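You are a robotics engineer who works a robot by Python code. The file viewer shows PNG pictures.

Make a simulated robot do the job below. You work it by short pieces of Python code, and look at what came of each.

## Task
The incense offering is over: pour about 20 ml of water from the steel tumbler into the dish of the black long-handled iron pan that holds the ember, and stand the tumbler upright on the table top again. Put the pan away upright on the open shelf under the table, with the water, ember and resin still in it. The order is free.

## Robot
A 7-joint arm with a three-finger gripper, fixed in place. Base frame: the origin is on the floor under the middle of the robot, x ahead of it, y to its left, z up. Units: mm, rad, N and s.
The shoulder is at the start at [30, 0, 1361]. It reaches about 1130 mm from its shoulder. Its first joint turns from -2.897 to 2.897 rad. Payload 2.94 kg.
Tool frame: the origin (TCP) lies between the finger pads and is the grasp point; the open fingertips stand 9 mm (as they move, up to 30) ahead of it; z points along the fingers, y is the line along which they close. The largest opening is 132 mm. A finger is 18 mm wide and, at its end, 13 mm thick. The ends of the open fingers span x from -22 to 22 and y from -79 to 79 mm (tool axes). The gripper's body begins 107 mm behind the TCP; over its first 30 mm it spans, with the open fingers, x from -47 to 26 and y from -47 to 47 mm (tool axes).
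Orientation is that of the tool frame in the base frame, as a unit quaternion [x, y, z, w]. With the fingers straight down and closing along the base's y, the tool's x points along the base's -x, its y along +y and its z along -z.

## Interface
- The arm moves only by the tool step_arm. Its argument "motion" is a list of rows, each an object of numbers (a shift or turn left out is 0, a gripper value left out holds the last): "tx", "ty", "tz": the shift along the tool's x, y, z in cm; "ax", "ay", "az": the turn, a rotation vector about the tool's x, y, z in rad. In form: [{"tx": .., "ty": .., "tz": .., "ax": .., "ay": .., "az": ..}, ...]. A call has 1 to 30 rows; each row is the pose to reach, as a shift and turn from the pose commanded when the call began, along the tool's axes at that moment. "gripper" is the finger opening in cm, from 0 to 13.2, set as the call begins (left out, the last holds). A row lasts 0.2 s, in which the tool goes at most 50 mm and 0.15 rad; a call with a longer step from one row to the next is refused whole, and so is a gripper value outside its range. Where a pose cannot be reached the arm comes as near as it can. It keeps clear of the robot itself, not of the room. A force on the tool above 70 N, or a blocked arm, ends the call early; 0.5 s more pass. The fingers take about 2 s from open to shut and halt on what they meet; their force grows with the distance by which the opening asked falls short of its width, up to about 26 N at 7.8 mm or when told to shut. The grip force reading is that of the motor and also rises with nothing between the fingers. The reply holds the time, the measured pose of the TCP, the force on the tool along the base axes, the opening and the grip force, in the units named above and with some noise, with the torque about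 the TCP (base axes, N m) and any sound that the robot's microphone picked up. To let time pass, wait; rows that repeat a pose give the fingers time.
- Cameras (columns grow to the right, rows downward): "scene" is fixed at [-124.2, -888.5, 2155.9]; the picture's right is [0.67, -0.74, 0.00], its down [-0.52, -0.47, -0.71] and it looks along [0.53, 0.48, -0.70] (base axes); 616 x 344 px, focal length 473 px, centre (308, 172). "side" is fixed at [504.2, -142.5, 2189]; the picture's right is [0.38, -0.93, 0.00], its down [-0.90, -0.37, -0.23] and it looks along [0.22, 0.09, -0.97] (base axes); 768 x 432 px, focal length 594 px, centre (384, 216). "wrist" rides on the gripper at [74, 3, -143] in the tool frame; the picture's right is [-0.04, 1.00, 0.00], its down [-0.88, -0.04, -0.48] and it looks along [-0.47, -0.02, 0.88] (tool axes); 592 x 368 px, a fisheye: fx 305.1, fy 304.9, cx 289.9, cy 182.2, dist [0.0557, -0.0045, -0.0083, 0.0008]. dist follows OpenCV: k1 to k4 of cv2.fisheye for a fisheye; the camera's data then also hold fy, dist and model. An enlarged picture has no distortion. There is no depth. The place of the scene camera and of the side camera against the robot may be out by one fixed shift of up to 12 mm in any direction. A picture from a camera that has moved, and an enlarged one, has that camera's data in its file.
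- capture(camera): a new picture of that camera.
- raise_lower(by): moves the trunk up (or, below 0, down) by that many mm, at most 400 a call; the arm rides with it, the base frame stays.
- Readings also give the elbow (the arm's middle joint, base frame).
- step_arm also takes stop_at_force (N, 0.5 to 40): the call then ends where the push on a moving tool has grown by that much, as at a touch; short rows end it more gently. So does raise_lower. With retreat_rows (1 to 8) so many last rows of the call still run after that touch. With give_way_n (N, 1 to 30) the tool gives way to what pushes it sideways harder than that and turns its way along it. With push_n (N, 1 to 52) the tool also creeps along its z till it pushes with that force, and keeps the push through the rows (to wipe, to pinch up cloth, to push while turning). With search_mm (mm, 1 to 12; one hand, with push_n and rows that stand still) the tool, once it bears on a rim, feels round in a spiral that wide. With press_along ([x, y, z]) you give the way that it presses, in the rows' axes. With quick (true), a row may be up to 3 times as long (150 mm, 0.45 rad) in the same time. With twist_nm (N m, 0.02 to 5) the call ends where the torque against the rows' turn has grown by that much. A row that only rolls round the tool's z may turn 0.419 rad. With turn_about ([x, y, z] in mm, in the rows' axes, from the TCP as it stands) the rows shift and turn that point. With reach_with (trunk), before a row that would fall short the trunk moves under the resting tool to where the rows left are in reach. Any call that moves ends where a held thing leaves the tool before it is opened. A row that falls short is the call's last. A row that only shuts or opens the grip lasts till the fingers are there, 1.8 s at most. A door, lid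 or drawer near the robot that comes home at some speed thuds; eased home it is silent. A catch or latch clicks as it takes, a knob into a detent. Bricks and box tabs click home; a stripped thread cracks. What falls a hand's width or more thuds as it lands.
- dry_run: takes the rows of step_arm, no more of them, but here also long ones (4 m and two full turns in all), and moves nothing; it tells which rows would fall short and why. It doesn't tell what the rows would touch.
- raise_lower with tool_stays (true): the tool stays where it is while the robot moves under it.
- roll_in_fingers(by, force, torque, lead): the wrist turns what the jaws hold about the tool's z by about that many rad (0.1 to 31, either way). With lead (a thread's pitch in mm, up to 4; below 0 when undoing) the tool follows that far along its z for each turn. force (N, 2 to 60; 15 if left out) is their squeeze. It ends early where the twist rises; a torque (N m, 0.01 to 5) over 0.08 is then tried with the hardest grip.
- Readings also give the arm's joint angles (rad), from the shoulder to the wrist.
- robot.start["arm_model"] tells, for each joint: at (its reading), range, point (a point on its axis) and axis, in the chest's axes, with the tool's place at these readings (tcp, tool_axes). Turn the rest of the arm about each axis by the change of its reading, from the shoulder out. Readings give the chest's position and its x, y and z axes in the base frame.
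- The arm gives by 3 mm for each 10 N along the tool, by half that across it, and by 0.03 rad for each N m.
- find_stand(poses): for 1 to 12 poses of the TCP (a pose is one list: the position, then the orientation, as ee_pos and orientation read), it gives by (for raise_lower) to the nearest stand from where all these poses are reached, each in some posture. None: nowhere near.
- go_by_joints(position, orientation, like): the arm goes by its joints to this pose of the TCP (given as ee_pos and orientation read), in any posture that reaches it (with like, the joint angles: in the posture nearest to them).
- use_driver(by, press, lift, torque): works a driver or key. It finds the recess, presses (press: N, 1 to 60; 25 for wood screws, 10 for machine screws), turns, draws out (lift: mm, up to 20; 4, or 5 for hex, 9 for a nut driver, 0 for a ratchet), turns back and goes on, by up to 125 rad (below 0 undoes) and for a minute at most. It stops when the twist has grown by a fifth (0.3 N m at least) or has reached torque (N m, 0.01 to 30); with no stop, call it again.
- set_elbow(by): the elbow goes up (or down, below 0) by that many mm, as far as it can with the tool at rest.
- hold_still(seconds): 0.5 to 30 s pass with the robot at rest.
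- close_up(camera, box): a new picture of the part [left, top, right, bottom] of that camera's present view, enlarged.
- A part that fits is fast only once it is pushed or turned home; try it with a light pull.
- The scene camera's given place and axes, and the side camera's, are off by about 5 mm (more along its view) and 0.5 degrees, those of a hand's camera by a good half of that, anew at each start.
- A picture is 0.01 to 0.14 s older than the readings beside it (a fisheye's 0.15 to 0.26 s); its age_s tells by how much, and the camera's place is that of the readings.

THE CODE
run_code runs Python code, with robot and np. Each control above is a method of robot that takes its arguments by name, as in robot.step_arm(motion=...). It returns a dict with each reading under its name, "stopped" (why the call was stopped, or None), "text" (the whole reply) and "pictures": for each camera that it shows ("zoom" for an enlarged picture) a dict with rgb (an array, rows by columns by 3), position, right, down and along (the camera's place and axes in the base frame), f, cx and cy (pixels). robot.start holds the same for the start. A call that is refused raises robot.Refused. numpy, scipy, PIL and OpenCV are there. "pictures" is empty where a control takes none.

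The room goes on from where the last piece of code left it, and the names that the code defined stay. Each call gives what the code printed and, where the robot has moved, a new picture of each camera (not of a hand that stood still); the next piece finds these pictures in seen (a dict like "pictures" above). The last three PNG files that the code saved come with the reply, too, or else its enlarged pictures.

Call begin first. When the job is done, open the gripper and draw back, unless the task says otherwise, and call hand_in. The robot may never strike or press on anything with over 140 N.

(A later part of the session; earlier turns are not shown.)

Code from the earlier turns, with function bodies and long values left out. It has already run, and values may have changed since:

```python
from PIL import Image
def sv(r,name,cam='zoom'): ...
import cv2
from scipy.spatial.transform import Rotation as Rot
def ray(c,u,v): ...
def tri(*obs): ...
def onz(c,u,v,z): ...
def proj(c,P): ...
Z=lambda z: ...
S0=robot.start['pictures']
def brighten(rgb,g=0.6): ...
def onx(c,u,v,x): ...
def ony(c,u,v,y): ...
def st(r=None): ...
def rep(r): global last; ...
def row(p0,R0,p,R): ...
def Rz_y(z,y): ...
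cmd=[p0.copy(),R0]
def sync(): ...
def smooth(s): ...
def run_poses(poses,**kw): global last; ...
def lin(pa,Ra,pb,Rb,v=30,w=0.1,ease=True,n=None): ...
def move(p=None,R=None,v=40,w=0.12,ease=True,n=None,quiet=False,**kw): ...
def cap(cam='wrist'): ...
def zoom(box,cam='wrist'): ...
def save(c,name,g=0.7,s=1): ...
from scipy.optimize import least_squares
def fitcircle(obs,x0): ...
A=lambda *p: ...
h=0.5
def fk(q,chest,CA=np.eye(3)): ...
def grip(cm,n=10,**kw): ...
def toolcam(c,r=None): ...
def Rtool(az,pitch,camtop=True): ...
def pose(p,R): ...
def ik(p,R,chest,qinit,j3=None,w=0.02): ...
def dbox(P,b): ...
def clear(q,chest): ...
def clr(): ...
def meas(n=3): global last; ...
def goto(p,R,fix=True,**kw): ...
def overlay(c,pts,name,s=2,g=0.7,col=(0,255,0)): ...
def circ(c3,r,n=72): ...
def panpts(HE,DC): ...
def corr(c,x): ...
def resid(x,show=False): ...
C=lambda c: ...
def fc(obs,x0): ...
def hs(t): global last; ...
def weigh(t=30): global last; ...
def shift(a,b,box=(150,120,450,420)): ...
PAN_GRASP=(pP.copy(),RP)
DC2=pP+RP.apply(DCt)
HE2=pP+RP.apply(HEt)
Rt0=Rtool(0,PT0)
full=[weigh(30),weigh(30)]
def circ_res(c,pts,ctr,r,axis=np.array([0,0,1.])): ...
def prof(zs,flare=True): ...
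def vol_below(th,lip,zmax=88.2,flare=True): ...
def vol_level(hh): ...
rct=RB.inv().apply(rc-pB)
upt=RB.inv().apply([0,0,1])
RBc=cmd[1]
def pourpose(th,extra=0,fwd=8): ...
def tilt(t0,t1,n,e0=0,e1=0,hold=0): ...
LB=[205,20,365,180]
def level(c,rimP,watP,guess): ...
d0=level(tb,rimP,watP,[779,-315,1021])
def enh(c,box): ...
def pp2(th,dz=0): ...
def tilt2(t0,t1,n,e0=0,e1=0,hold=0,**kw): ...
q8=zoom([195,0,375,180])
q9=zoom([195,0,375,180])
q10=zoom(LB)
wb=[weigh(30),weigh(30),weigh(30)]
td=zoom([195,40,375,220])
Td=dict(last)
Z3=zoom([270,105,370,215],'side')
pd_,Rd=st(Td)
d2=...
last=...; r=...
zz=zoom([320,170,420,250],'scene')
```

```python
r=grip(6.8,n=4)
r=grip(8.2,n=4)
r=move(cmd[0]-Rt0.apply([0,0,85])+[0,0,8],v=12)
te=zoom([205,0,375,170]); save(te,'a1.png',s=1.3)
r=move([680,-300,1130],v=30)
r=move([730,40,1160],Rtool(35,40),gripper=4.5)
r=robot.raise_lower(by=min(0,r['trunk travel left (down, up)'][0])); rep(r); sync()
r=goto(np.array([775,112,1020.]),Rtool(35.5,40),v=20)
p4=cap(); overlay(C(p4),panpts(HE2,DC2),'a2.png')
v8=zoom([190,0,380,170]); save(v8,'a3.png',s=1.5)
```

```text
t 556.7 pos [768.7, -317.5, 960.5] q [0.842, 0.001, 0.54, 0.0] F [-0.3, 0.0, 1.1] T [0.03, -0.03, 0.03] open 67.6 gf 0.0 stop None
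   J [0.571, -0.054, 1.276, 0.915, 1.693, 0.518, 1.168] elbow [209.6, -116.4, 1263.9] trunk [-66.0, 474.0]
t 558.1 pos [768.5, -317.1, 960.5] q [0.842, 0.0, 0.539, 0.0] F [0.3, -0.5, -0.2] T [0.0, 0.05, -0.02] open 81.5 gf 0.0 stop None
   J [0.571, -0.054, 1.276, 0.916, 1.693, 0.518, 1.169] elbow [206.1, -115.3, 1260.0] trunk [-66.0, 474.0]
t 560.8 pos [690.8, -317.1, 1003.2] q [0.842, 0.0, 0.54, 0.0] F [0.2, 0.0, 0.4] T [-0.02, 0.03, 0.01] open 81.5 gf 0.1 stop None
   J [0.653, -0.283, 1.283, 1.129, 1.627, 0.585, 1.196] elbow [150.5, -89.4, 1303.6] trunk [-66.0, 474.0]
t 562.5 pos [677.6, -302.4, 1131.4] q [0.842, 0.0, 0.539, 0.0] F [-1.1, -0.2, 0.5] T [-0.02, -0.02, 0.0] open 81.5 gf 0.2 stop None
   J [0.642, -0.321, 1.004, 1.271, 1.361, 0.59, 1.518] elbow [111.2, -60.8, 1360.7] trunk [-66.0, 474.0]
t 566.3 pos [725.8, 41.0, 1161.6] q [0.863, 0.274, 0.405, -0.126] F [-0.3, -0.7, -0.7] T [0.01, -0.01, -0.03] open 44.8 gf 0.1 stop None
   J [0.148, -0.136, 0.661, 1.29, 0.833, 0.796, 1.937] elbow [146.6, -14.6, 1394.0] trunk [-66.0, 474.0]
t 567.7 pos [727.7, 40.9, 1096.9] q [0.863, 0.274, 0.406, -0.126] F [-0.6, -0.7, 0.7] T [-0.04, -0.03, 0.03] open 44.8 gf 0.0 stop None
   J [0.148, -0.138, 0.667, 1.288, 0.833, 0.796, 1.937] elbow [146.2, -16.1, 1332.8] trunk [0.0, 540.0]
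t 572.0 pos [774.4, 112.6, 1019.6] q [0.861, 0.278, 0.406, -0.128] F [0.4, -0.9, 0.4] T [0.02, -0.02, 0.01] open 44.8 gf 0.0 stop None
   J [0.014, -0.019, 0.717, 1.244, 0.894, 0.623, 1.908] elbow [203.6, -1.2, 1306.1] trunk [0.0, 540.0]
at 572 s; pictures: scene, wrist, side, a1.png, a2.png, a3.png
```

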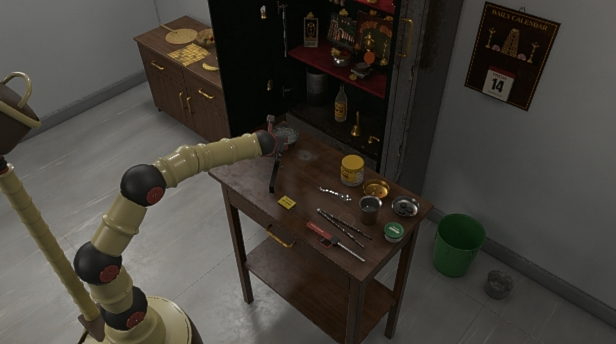

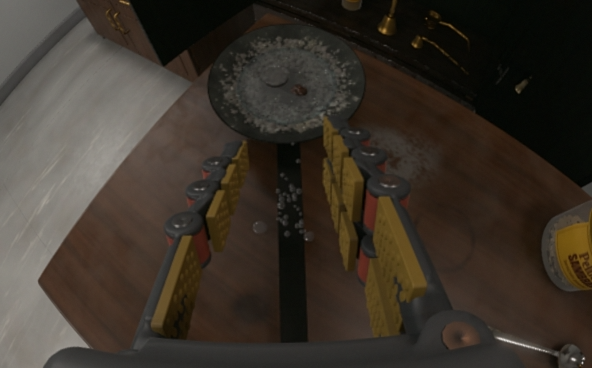

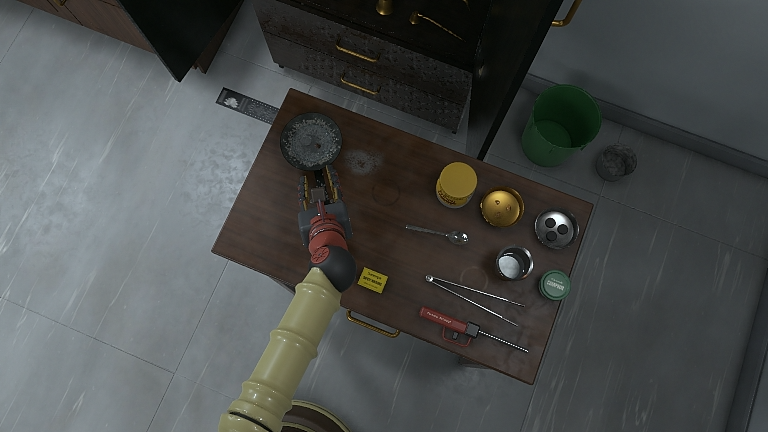

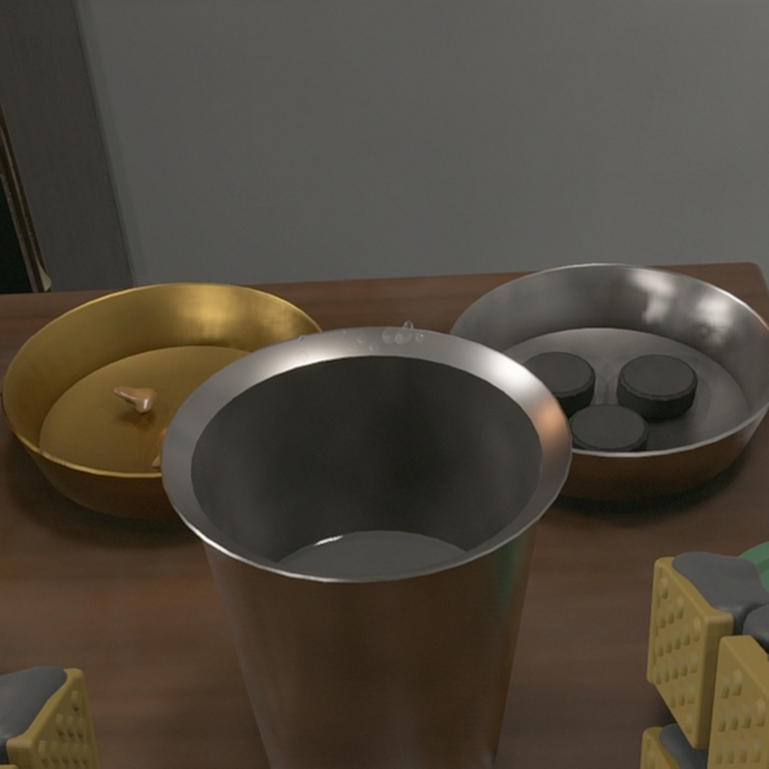

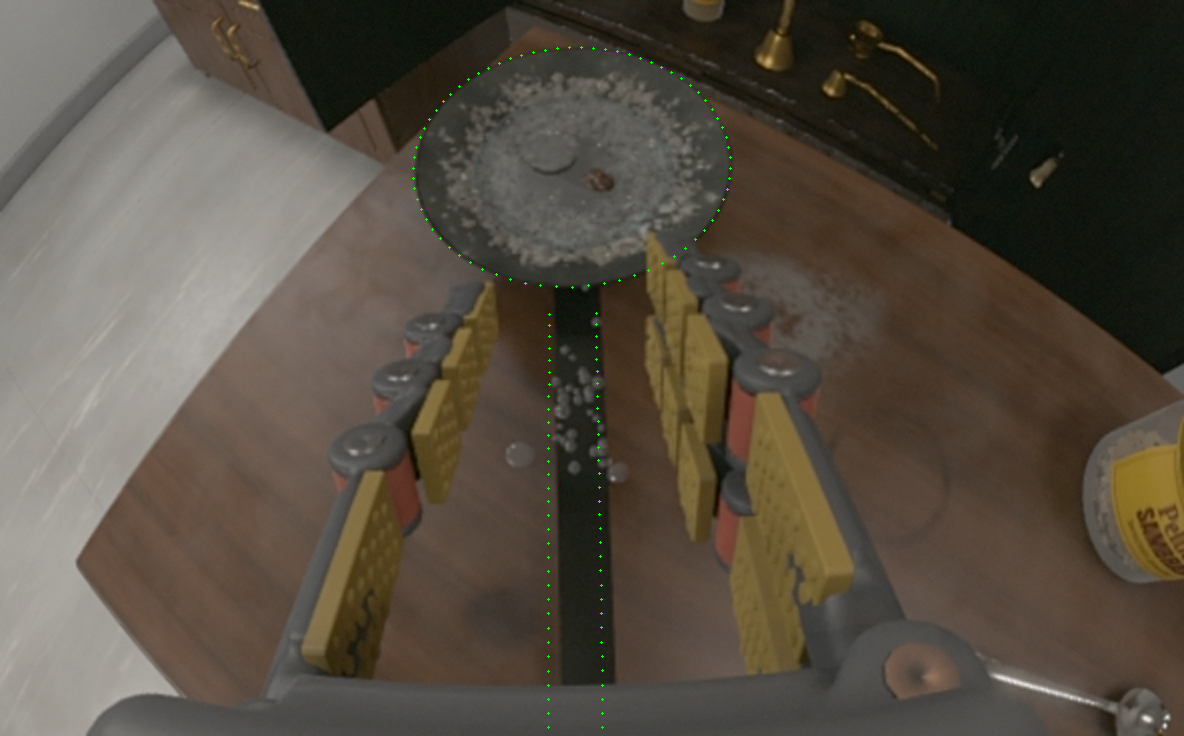

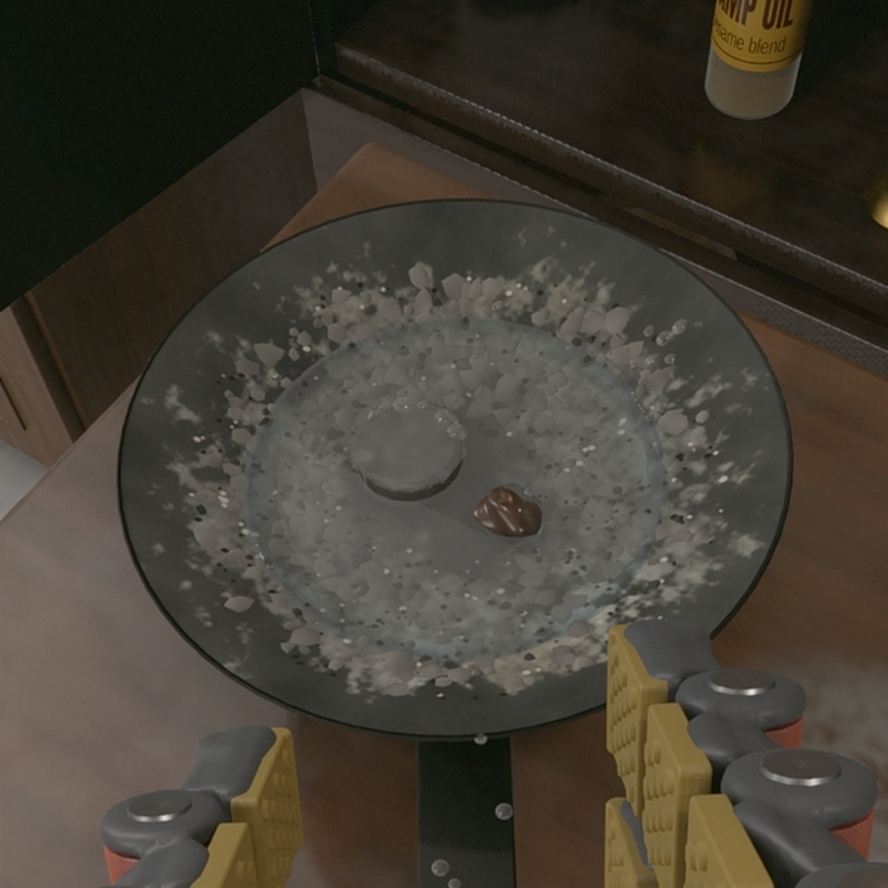

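```python
c4=C(p4)
a_=(onz(c4,556*h,300*h,945.5)+onz(c4,601*h,300*h,945.5))/2; b_=(onz(c4,562*h,680*h,945.5)+onz(c4,616*h,680*h,945.5))/2
u3=(a_-b_)/np.linalg.norm(a_-b_); AZ3=np.degrees(np.arctan2(u3[1],u3[0]))
s=least_squares(lambda x:circ_res(C(v8),A([118,480],[465,198],[793,465],[450,740],[200,300],[700,275],[220,670]),np.array([x[0],x[1],965.6]),67.8),[870,178]); DC3=np.array([*s.x,965.6]); print(DC3,s.fun.round(1),AZ3,a_,b_)
gc_=a_+u3*((DC3-a_)@u3-(269.7-182)); gc_[2]=943.5
Rg=Rtool(AZ3,40); pg=gc_-Rg.apply([0,0,14]); print(pg,PAN_GRASP[0])
r=robot.set_elbow(by=-32); rep(r); sync()
r=goto(pg+np.array([0,0,35])-u3*22,Rg,v=15)
r=move(pg-u3*8,Rg,v=6,stop_at_force=3)
pm,Rm=meas(2); cmd[0],cmd[1]=pm,Rm
if not r['stopped']: r=move(pg,Rg,v=3,stop_at_force=3)
pm,Rm=meas(2); print(pm-pg,(Rg.inv()*Rm).as_rotvec())
HE3=DC3-u3*269.7; HE3[2]=944
c=cap(); overlay(C(c),panpts(HE3,DC3),'a1.png')
```

```text
[869.7357961  177.26259855 965.6       ] [0.3 0.8 0.2 0.6 0.  0.8 0.7] 35.45228921210173 [818.6  140.55 945.5 ] [701.05  56.85 945.5 ]
[789.70190774 119.97347663 952.49902654] [789.3 122.9 953.2]
t 572.8 pos [773.1, 113.3, 1020.3] q [0.861, 0.278, 0.405, -0.128] F [0.6, -0.5, -0.4] T [0.04, -0.01, 0.0] open 44.8 gf 0.2 stop None
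   J [0.014, -0.117, 0.929, 1.063, 0.826, 0.668, 1.993] elbow [193.9, 0.6, 1280.8] trunk [0.0, 540.0]
t 576.2 pos [773.5, 106.8, 984.8] q [0.863, 0.278, 0.403, -0.127] F [0.1, 0.0, -0.2] T [-0.04, 0.0, -0.01] open 44.8 gf 0.0 stop None
   J [0.024, -0.127, 1.0, 1.056, 0.876, 0.642, 1.923] elbow [199.2, -3.6, 1265.7] trunk [0.0, 540.0]
t 578.6 pos [784.0, 115.2, 950.3] q [0.863, 0.278, 0.403, -0.127] F [0.7, 0.8, 0.0] T [0.02, -0.03, -0.01] open 44.8 gf 0.0 stop None
   J [0.009, -0.086, 1.033, 1.035, 0.927, 0.599, 1.868] elbow [215.5, -3.9, 1251.7] trunk [0.0, 540.0]
t 580.8 pos [789.5, 120.6, 953.7] q [0.863, 0.278, 0.403, -0.127] F [-0.1, 0.2, 0.3] T [-0.02, 0.02, -0.02] open 44.8 gf 0.1 stop None
   J [0.0, -0.068, 1.016, 1.026, 0.913, 0.597, 1.887] elbow [223.1, -1.2, 1255.0] trunk [0.0, 540.0]
[-0.00190774  0.77652337  1.10097346] [-0.00140658 -0.00045792 -0.0051688 ]
at 582 s; pictures: scene, wrist, side, a1.png
```

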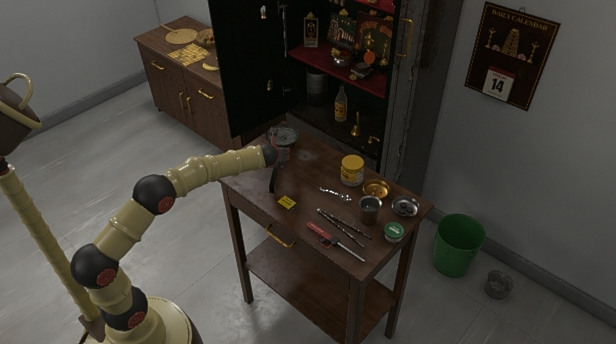

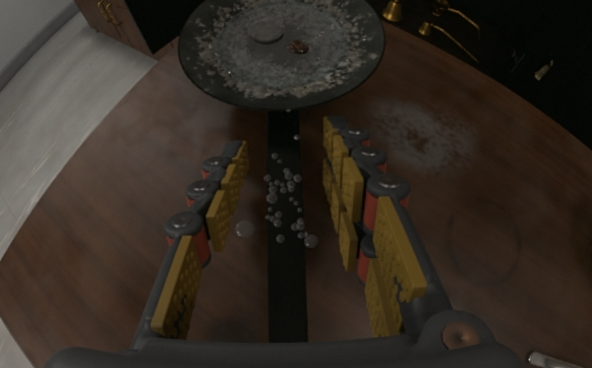

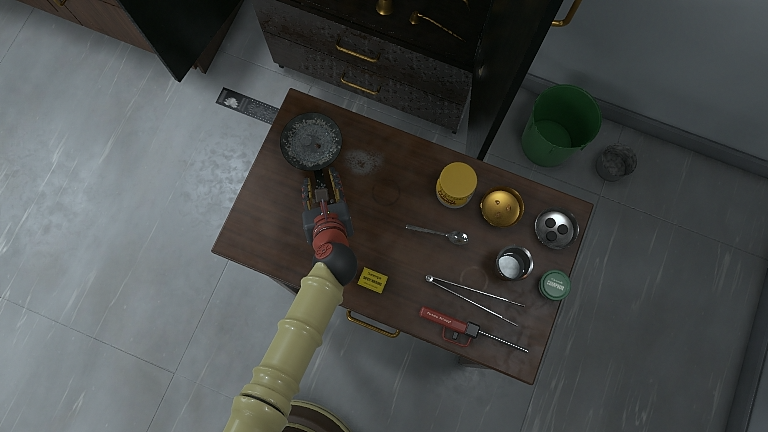

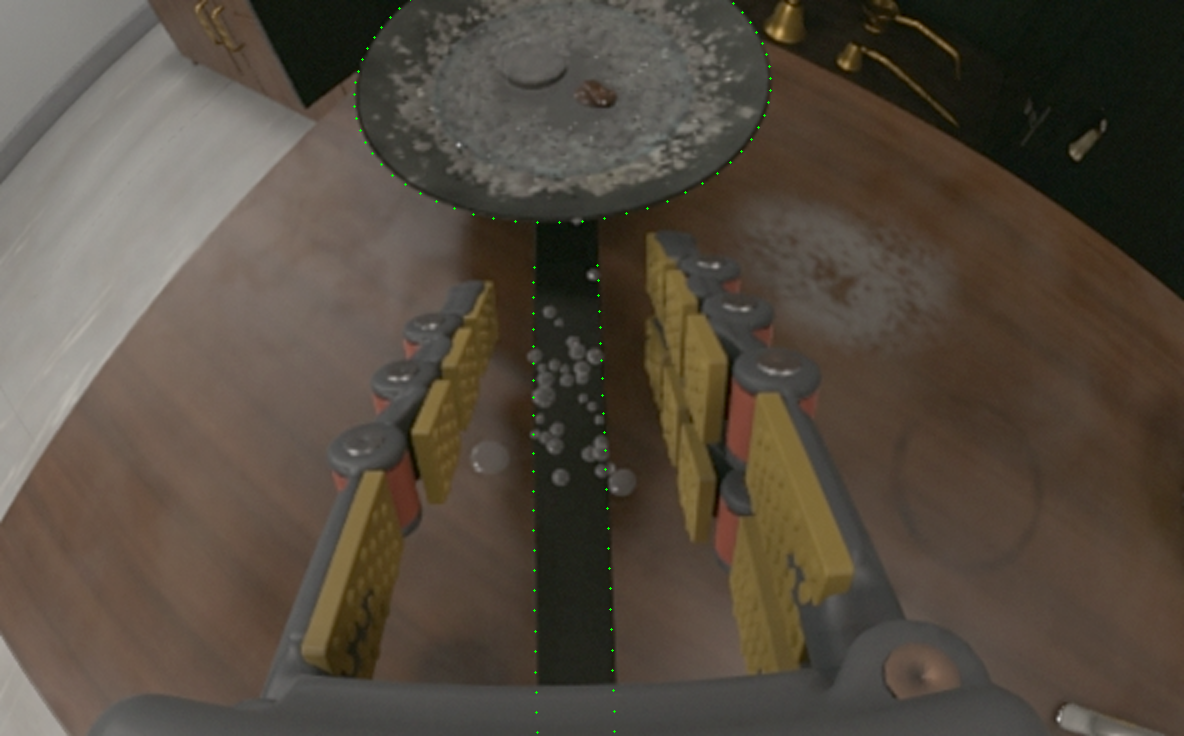

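```python
r=move(cmd[0]+[0,0,-2],n=2)
r=grip(2.4,n=5)
r=grip(0,n=7)
pG,RG=meas(2); RGc=cmd[1]; print(pG)
GB=[190,0,380,120]
g0=zoom(GB); g0t=toolcam(C(g0)); save(g0,'a1.png',s=1.3)
DCt=RG.inv().apply(DC3-pG); HEt=RG.inv().apply(HE3-pG); upP=RG.inv().apply([0,0,1])
piv=np.array([0,0,14.]); far=RG.inv().apply(DC3+u3*55+[0,0,-8]-pG)
y0=proj(g0t,far)[0]; y1=proj(g0t,piv+Rot.from_rotvec([0,-np.radians(1),0]).apply(far-piv))[0]; PXDEG=y1[1]-y0[1]; print(y0,y1)
def sag(g):
    a=cv2.cvtColor(g0['rgb'],cv2.COLOR_RGB2GRAY);b=cv2.cvtColor(g['rgb'],cv2.COLOR_RGB2GRAY)
    yy=int(y0[1]);T=a[yy-25:yy+22,200:390]
    m=cv2.matchTemplate(b[0:yy+120,170:420],T,cv2.TM_CCOEFF_NORMED);_,mx,_,loc=cv2.minMaxLoc(m)
    return round((loc[1]-(yy-25))/PXDEG,2),loc[0]-30,round(mx,2)
r=move(cmd[0]+[0,0,12],v=2.5)
g1=zoom(GB); print('sag',sag(g1))
wet=[weigh(10)]
g2=zoom(GB); print('sag',sag(g2)); save(g2,'a2.png',s=1.3)
```

```text
t 582.6 pos [789.2, 119.4, 950.3] q [0.863, 0.278, 0.403, -0.127] F [-0.5, 0.0, 0.2] T [0.0, -0.02, 0.01] open 44.8 gf 0.0 stop None
   J [0.0, -0.068, 1.021, 1.025, 0.92, 0.593, 1.88] elbow [219.4, 0.0, 1253.7] trunk [0.0, 540.0]
t 584.3 pos [789.1, 119.3, 950.8] q [0.864, 0.276, 0.4, -0.131] F [-0.2, -0.7, 0.0] T [0.03, -0.04, -0.01] open 23.5 gf 0.1 stop None
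   J [0.002, -0.063, 1.016, 1.025, 0.918, 0.602, 1.887] elbow [223.8, 1.1, 1253.9] trunk [0.0, 540.0]
t 586.5 pos [788.5, 119.3, 951.3] q [0.864, 0.276, 0.4, -0.131] F [-0.7, 0.2, 0.7] T [0.07, -0.04, -0.06] open 19.0 gf 26.1 stop None
   J [0.002, -0.061, 1.014, 1.025, 0.915, 0.602, 1.892] elbow [222.6, -1.8, 1254.5] trunk [0.0, 540.0]
[788.6 119.3 951.3]
[281.66217826  68.03234935] [282.31233776  77.62976304]
t 589.4 pos [790.9, 121.4, 960.9] q [0.863, 0.279, 0.401, -0.128] F [0.6, -0.3, -3.3] T [-0.12, 0.19, 0.05] open 19.0 gf 26.4 stop None
   J [0.002, -0.063, 0.995, 1.028, 0.897, 0.607, 1.908] elbow [220.6, 1.7, 1256.8] trunk [0.0, 540.0]
sag (np.float64(2.19), -2, 0.89)
weigh 10 [0.1, -0.05, -3.51] T [-0.15, 0.19, 0.0] pos [790.9, 121.4, 961.1] t 600.0
sag (np.float64(2.71), -2, 0.86)
at 600 s; pictures: scene, wrist, side, a1.png, a2.png
```

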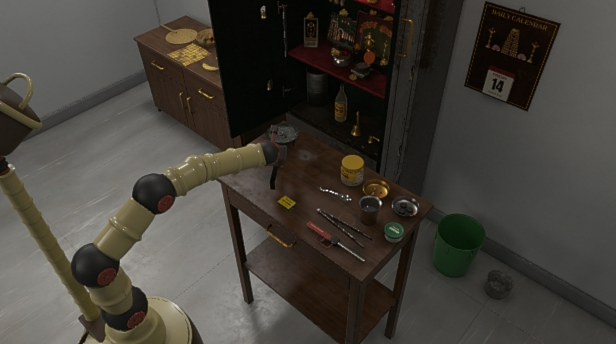

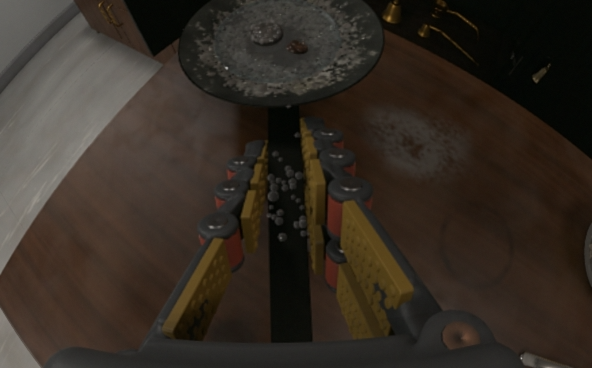

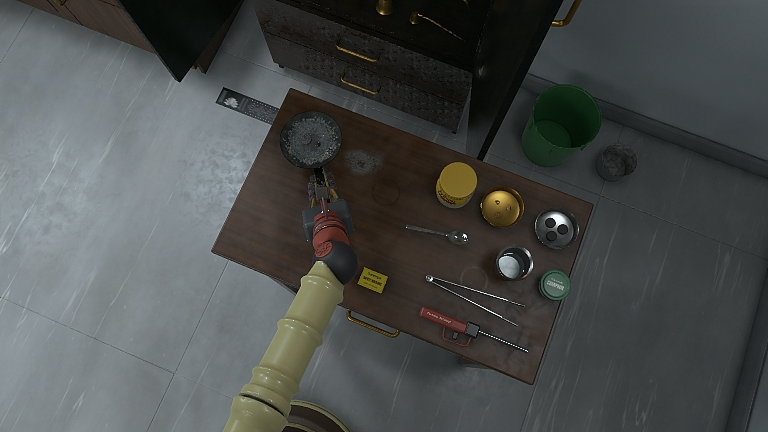

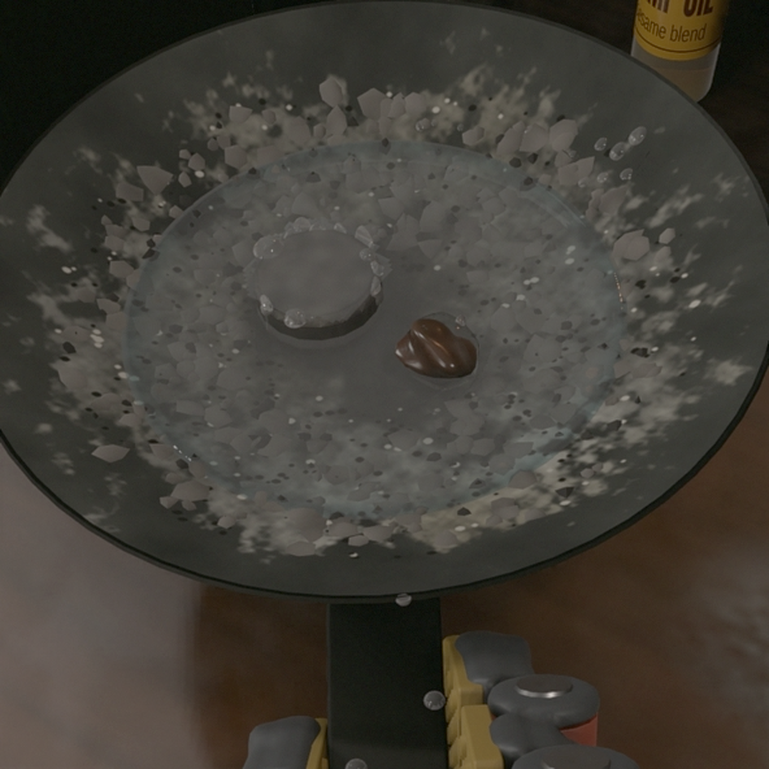

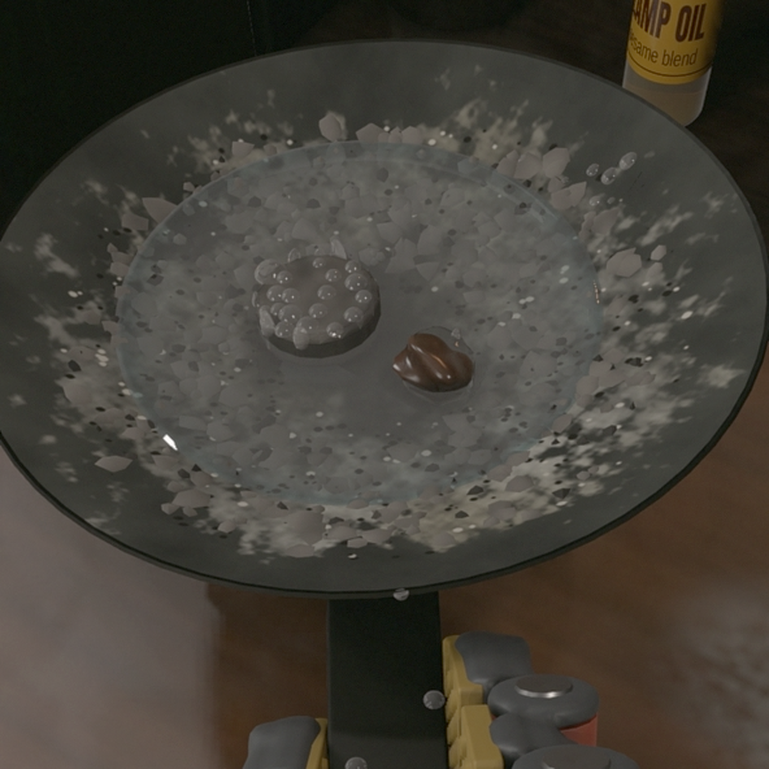

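```python
n3=np.array([-u3[1],u3[0],0])
def pitch_about(deg,dz=0,n=3):
    pc=cmd[0]+cmd[1].apply(piv); R=cmd[1]*Rot.from_rotvec([0,np.radians(deg),0])
    return move(pc+[0,0,dz]-R.apply(piv),R,n=n,quiet=True)
def tq(n=5):
    global last
    v=[];fz=[]
    for i in range(n):
        r=robot.hold_still(seconds=0.5); last=r; p,R=st(r); F=np.array(r['mean force']);T=np.array(r['torque'])
        v.append((T+np.cross(-R.apply(piv)/1000,F))@(-R.apply([0,1,0])));fz.append(F[2])
    pit=np.degrees(np.arcsin(-R.apply([0,0,1])[2]))
    return 'Tpitch %.3f Fz %.2f pitch %.2f zc %.1f'%(np.mean(v),np.mean(fz),pit,(p+R.apply(piv))[2])
print('grasp zc',(pG+RG.apply(piv))[2],'pitch',np.degrees(np.arcsin(-RG.apply([0,0,1])[2])))
print(tq(),sag(zoom(GB)))
pitch_about(2.9,0,n=6); print(tq(),sag(zoom(GB)))
pitch_about(0,-5,n=4); print(tq(),sag(zoom(GB)))
for i in range(4):
    pitch_about(0.8,0,n=3); print(tq(),sag(zoom(GB)))
g3=zoom(GB); save(g3,'a1.png',s=1.3)
zz=zoom([235,115,315,200],'scene'); save(zz,'a2.png',s=2,g=0.6)
```

```text
grasp zc 942.2613365432027 pitch 40.21208821098767
Tpitch 0.192 Fz -3.45 pitch 40.21 zc 952.1 (np.float64(2.71), -2, 0.86)
Tpitch 0.210 Fz -3.44 pitch 37.26 zc 954.1 (np.float64(3.13), -2, 0.86)
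Tpitch 0.188 Fz -3.49 pitch 37.26 zc 947.3 (np.float64(3.23), -2, 0.85)
Tpitch 0.200 Fz -3.15 pitch 36.63 zc 948.1 (np.float64(3.33), -2, 0.85)
Tpitch 0.190 Fz -3.34 pitch 35.59 zc 948.5 (np.float64(3.44), -2, 0.84)
Tpitch 0.197 Fz -3.63 pitch 35.22 zc 947.7 (np.float64(3.54), -2, 0.83)
Tpitch 0.191 Fz -3.22 pitch 34.39 zc 949.7 (np.float64(3.75), -2, 0.83)
at 625 s; pictures: scene, wrist, side, a1.png, a2.png
```

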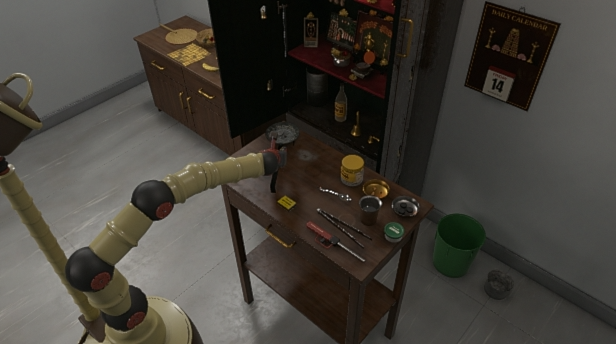

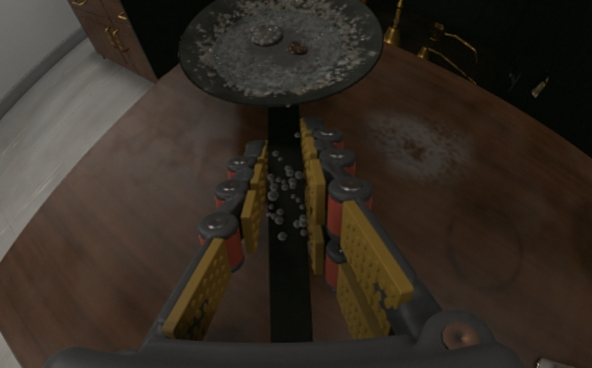

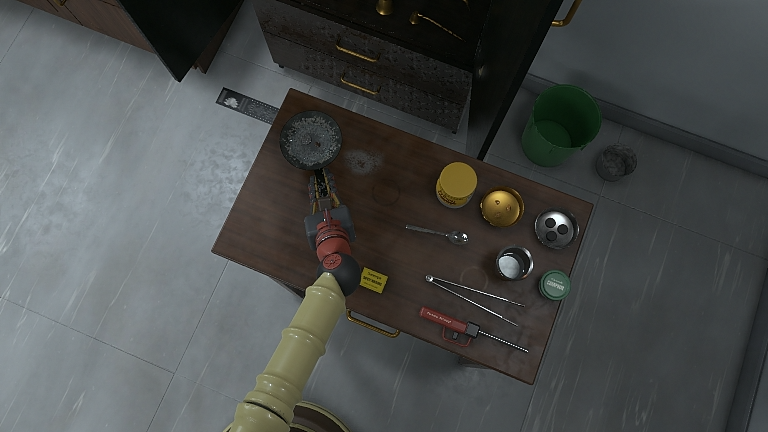

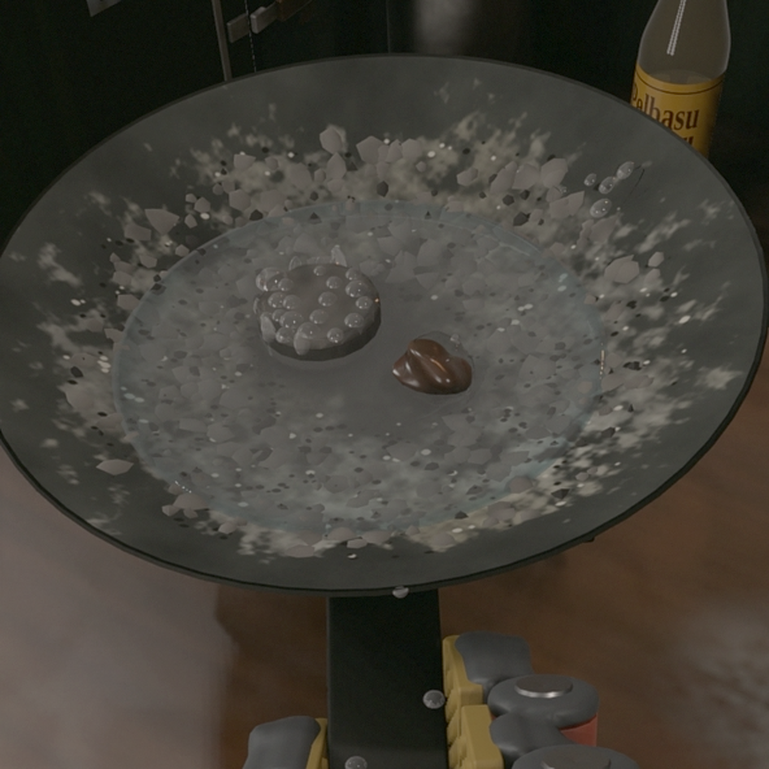

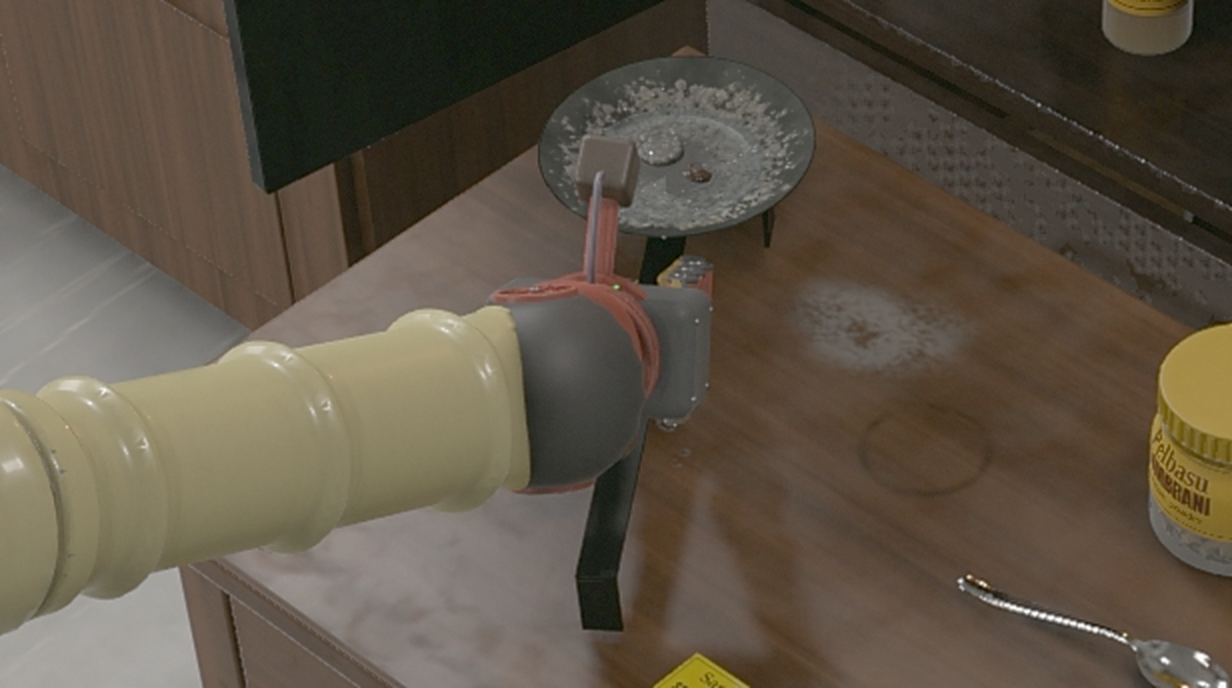

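```python
for i in range(4):
    pitch_about(0,-1.6,n=2); print(tq(4),sag(zoom(GB)))
g3=zoom(GB); save(g3,'a1.png',s=1.3)
```

```text
Tpitch 0.195 Fz -3.24 pitch 34.39 zc 946.3 (np.float64(3.75), -2, 0.83)
Tpitch 0.195 Fz -3.42 pitch 34.39 zc 945.8 (np.float64(3.96), -2, 0.82)
Tpitch 0.197 Fz -3.41 pitch 34.29 zc 944.4 (np.float64(4.27), -2, 0.81)
Tpitch 0.190 Fz -3.28 pitch 34.29 zc 942.7 (np.float64(4.69), -1, 0.79)
at 636 s; pictures: scene, wrist, side, a1.png
```

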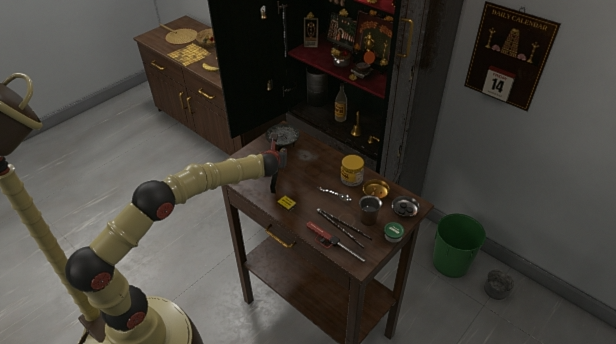

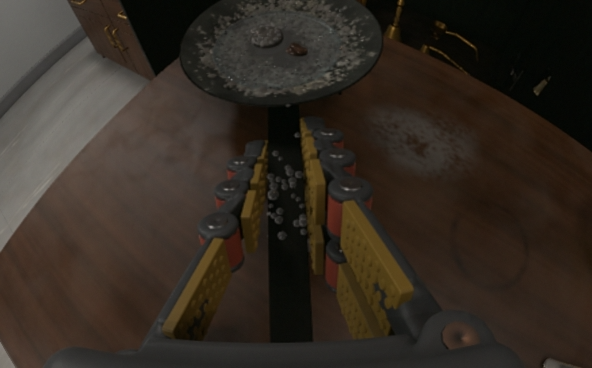

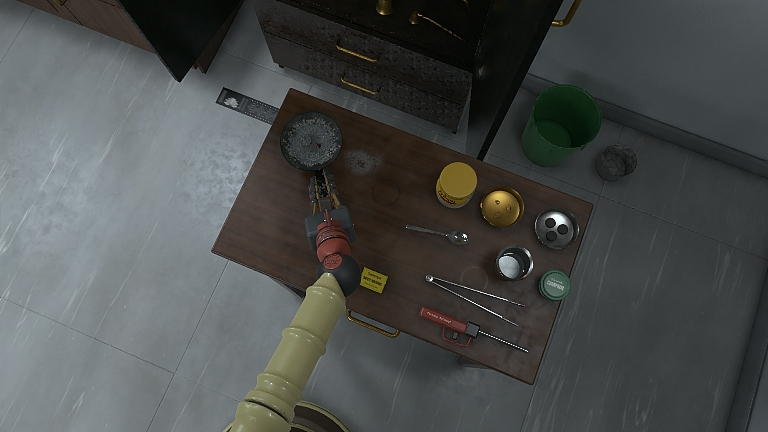

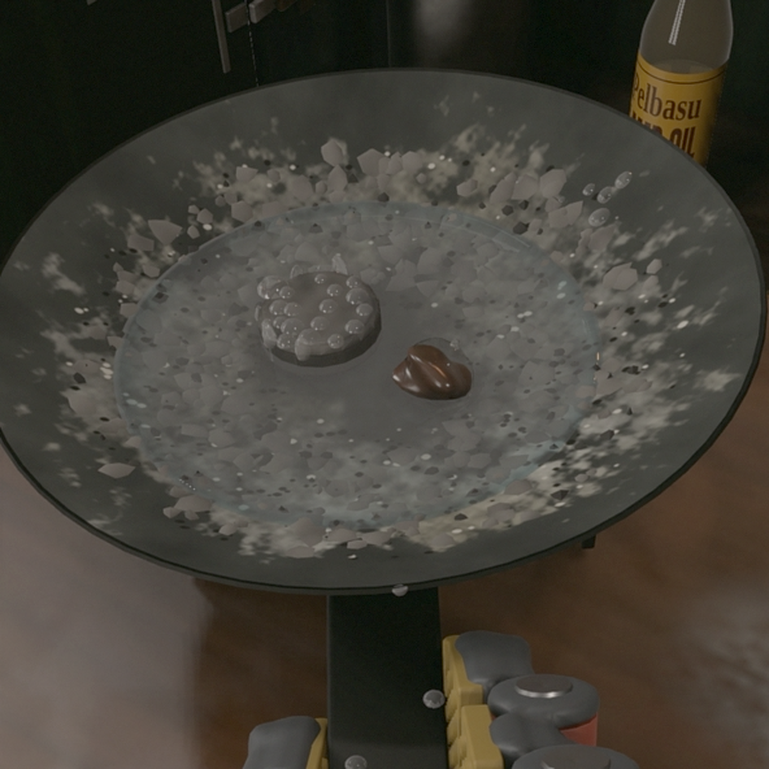

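```python
for i in range(8):
    pitch_about(0,-1.3,n=2); rr=robot.hold_still(seconds=0.8); last=rr
    print(rr['ee_pos'],rr['mean force'],rr['torque'],sag(zoom(GB)))
    if rr['mean force'][2]>-0.9: break
r=grip(2.6,n=4)
r=grip(4.5,n=4)
g4=zoom(GB); save(g4,'a1.png',s=1.3)
r=move(cmd[0]-u3*18+[0,0,20],v=5)
r=move(cmd[0]+[0,0,45],v=12)
p5=cap(); overlay(C(p5),panpts(HE3,DC3),'a2.png')
v9=zoom([190,0,380,170]); save(v9,'a3.png',s=1.5)
```

```text
[789.0, 119.3, 949.0] [-0.15, 0.29, -1.58] [-0.01, 0.21, 0.01] (np.float64(5.11), -1, 0.78)
[789.0, 119.0, 948.6] [1.46, 1.06, 1.61] [0.16, 0.11, -0.03] (np.float64(5.31), -1, 0.78)
t 641.0 pos [789.0, 117.8, 947.7] q [0.84, 0.269, 0.448, -0.147] F [0.8, -0.3, -0.4] T [-0.02, -0.01, 0.02] open 26.5 gf 0.1 stop None
   J [0.024, -0.136, 1.155, 0.99, 1.168, 0.583, 1.653] elbow [212.8, -4.6, 1239.0] trunk [3.0, 543.0]
t 642.5 pos [788.9, 117.7, 947.7] q [0.84, 0.269, 0.448, -0.147] F [-0.2, -0.1, 0.3] T [-0.01, 0.01, -0.02] open 45.4 gf 0.0 stop None
   J [0.024, -0.136, 1.154, 0.99, 1.164, 0.583, 1.656] elbow [212.8, -4.6, 1239.0] trunk [3.0, 543.0]
t 645.3 pos [776.6, 109.6, 967.1] q [0.84, 0.27, 0.447, -0.145] F [0.2, -0.3, 0.7] T [0.02, 0.03, 0.01] open 45.4 gf 0.0 stop None
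   J [0.038, -0.176, 1.126, 1.035, 1.126, 0.6, 1.688] elbow [196.2, -4.6, 1251.0] trunk [3.0, 543.0]
t 646.8 pos [774.4, 110.5, 1012.3] q [0.841, 0.27, 0.446, -0.145] F [-0.4, 0.5, 0.7] T [-0.02, 0.02, -0.02] open 45.4 gf 0.1 stop None
   J [0.037, -0.175, 1.035, 1.058, 1.04, 0.632, 1.792] elbow [188.8, -6.5, 1268.1] trunk [3.0, 543.0]
at 647 s; pictures: scene, wrist, side, a1.png, a2.png, a3.png
```

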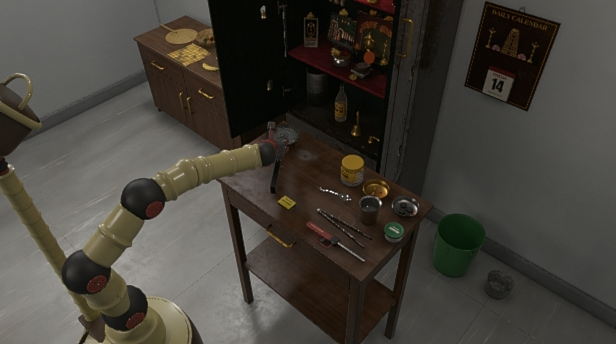

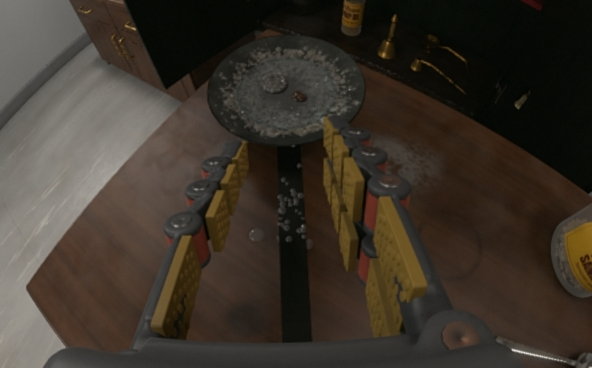

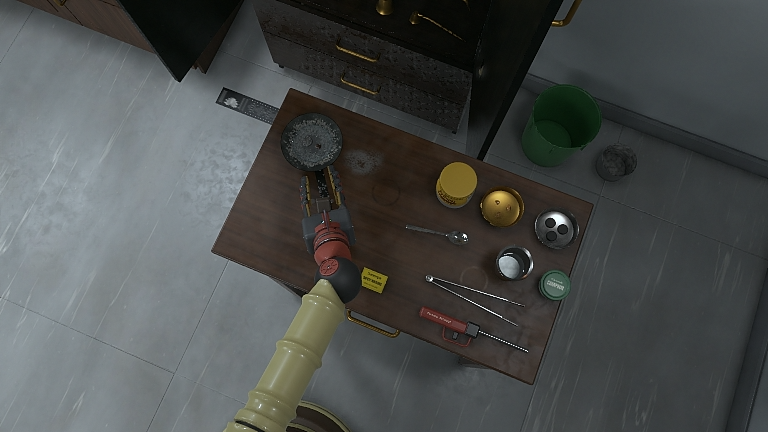

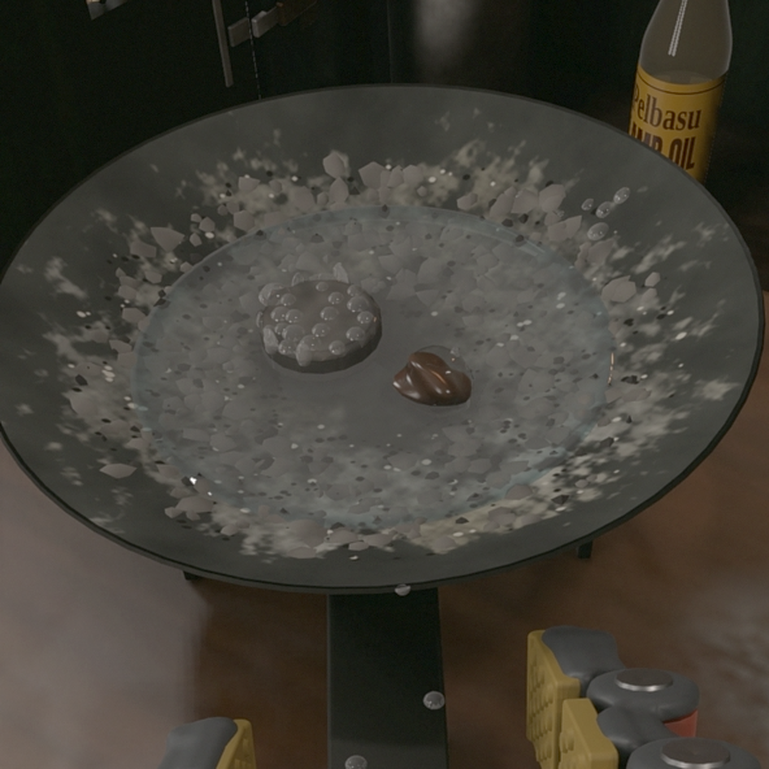

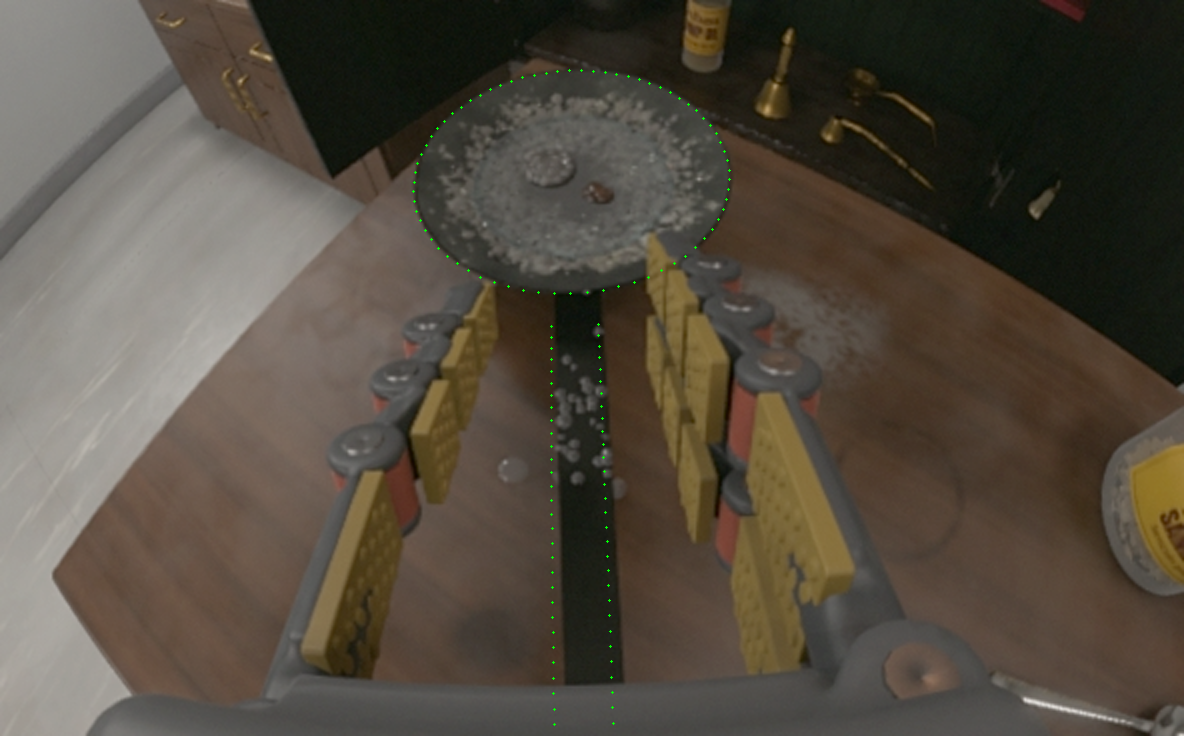

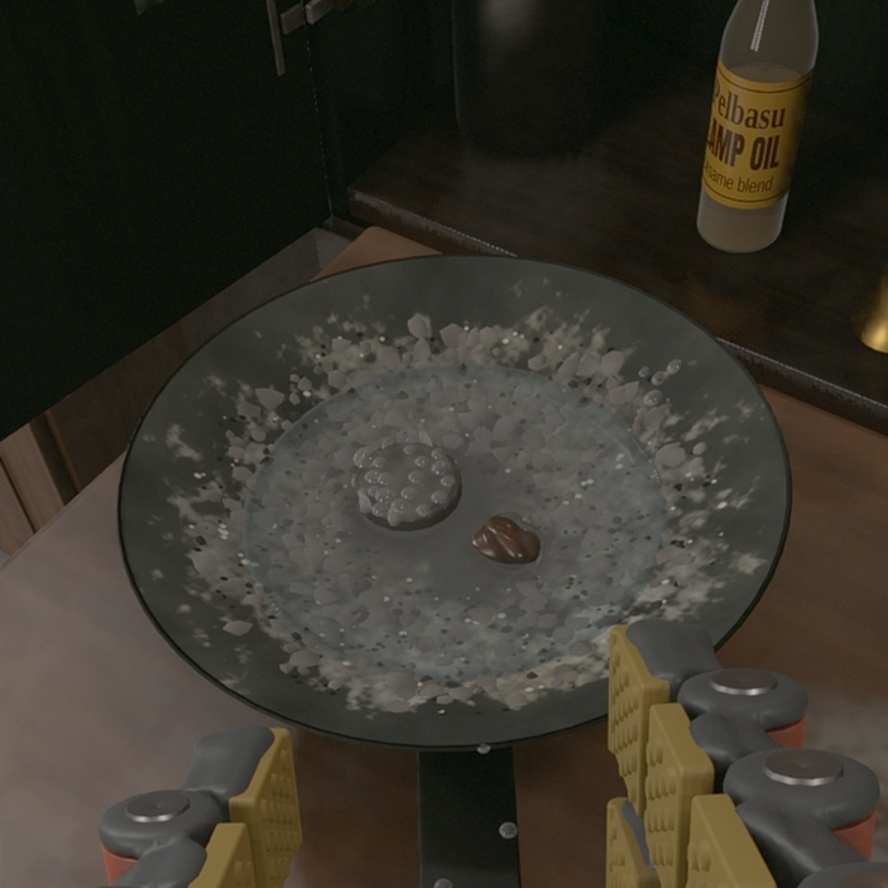

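```python
Rside=Rtool(35,10)*Rot.from_rotvec([0,0,-np.pi/2])
print(robot.dry_run(motion=[row(cmd[0],cmd[1],[740,20,1180],Rtool(35,10)),row(cmd[0],cmd[1],[740,20,1180],Rside)])['text'])
r=move([740,20,1180],Rtool(35,10),gripper=1.9)
r=move(None,Rside)
pp=proj(S0['side'],st()[0]+st()[1].apply([0,0,-100]))[0]
zs=zoom([pp[0]-110,pp[1]-110,pp[0]+110,pp[1]+110],'side'); save(zs,'a1.png',s=2,g=0.6)
zst=toolcam(zs)
# rectified profile in tool plane y=0
xs,zs_=np.meshgrid(np.arange(110,-110,-0.2),np.arange(-300,50,0.25),indexing='ij')
P=np.stack([xs.ravel(),0*xs.ravel(),zs_.ravel()],1);uv=proj(zst,P).astype(np.float32)
im=cv2.remap(brighten(zs['rgb'],0.6),uv[:,0].reshape(xs.shape),uv[:,1].reshape(xs.shape),cv2.INTER_CUBIC)
im=cv2.resize(im,(1400,880))
for x in range(-100,101,20): cv2.line(im,(0,(110-x)*4),(1400,(110-x)*4),(0,160,0),1); cv2.putText(im,str(x),(2,(110-x)*4-2),0,0.5,(255,255,0),1)
for z in range(-300,50,20): cv2.line(im,((z+300)*4,0),((z+300)*4,880),(0,160,0),1); cv2.putText(im,str(z),((z+300)*4+2,872),0,0.5,(255,255,0),1)
Image.fromarray(im).save('a2.png'); print(zst['position'])
```

```text
every row is in reach
t 648.8 pos [741.5, 18.4, 1181.6] q [0.731, 0.232, 0.612, -0.192] F [0.3, 0.5, 0.2] T [-0.02, 0.0, -0.03] open 19.1 gf 0.0 stop None
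   J [0.265, -0.408, 1.176, 0.998, 1.508, 0.864, 1.457] elbow [122.0, -22.9, 1269.7] trunk [3.0, 543.0]
t 653.2 pos [740.4, 21.3, 1180.5] q [0.355, 0.679, 0.57, 0.296] F [-0.1, -0.6, -0.5] T [-0.02, 0.02, 0.01] open 19.1 gf 0.0 stop None
   J [0.262, -0.538, 1.499, 0.703, 1.424, 0.869, 0.023] elbow [119.4, -23.1, 1226.9] trunk [3.0, 543.0]
[   3.69501252  942.80513094 -459.12739185]
at 653 s; pictures: scene, wrist, side, a1.png, a2.png
```

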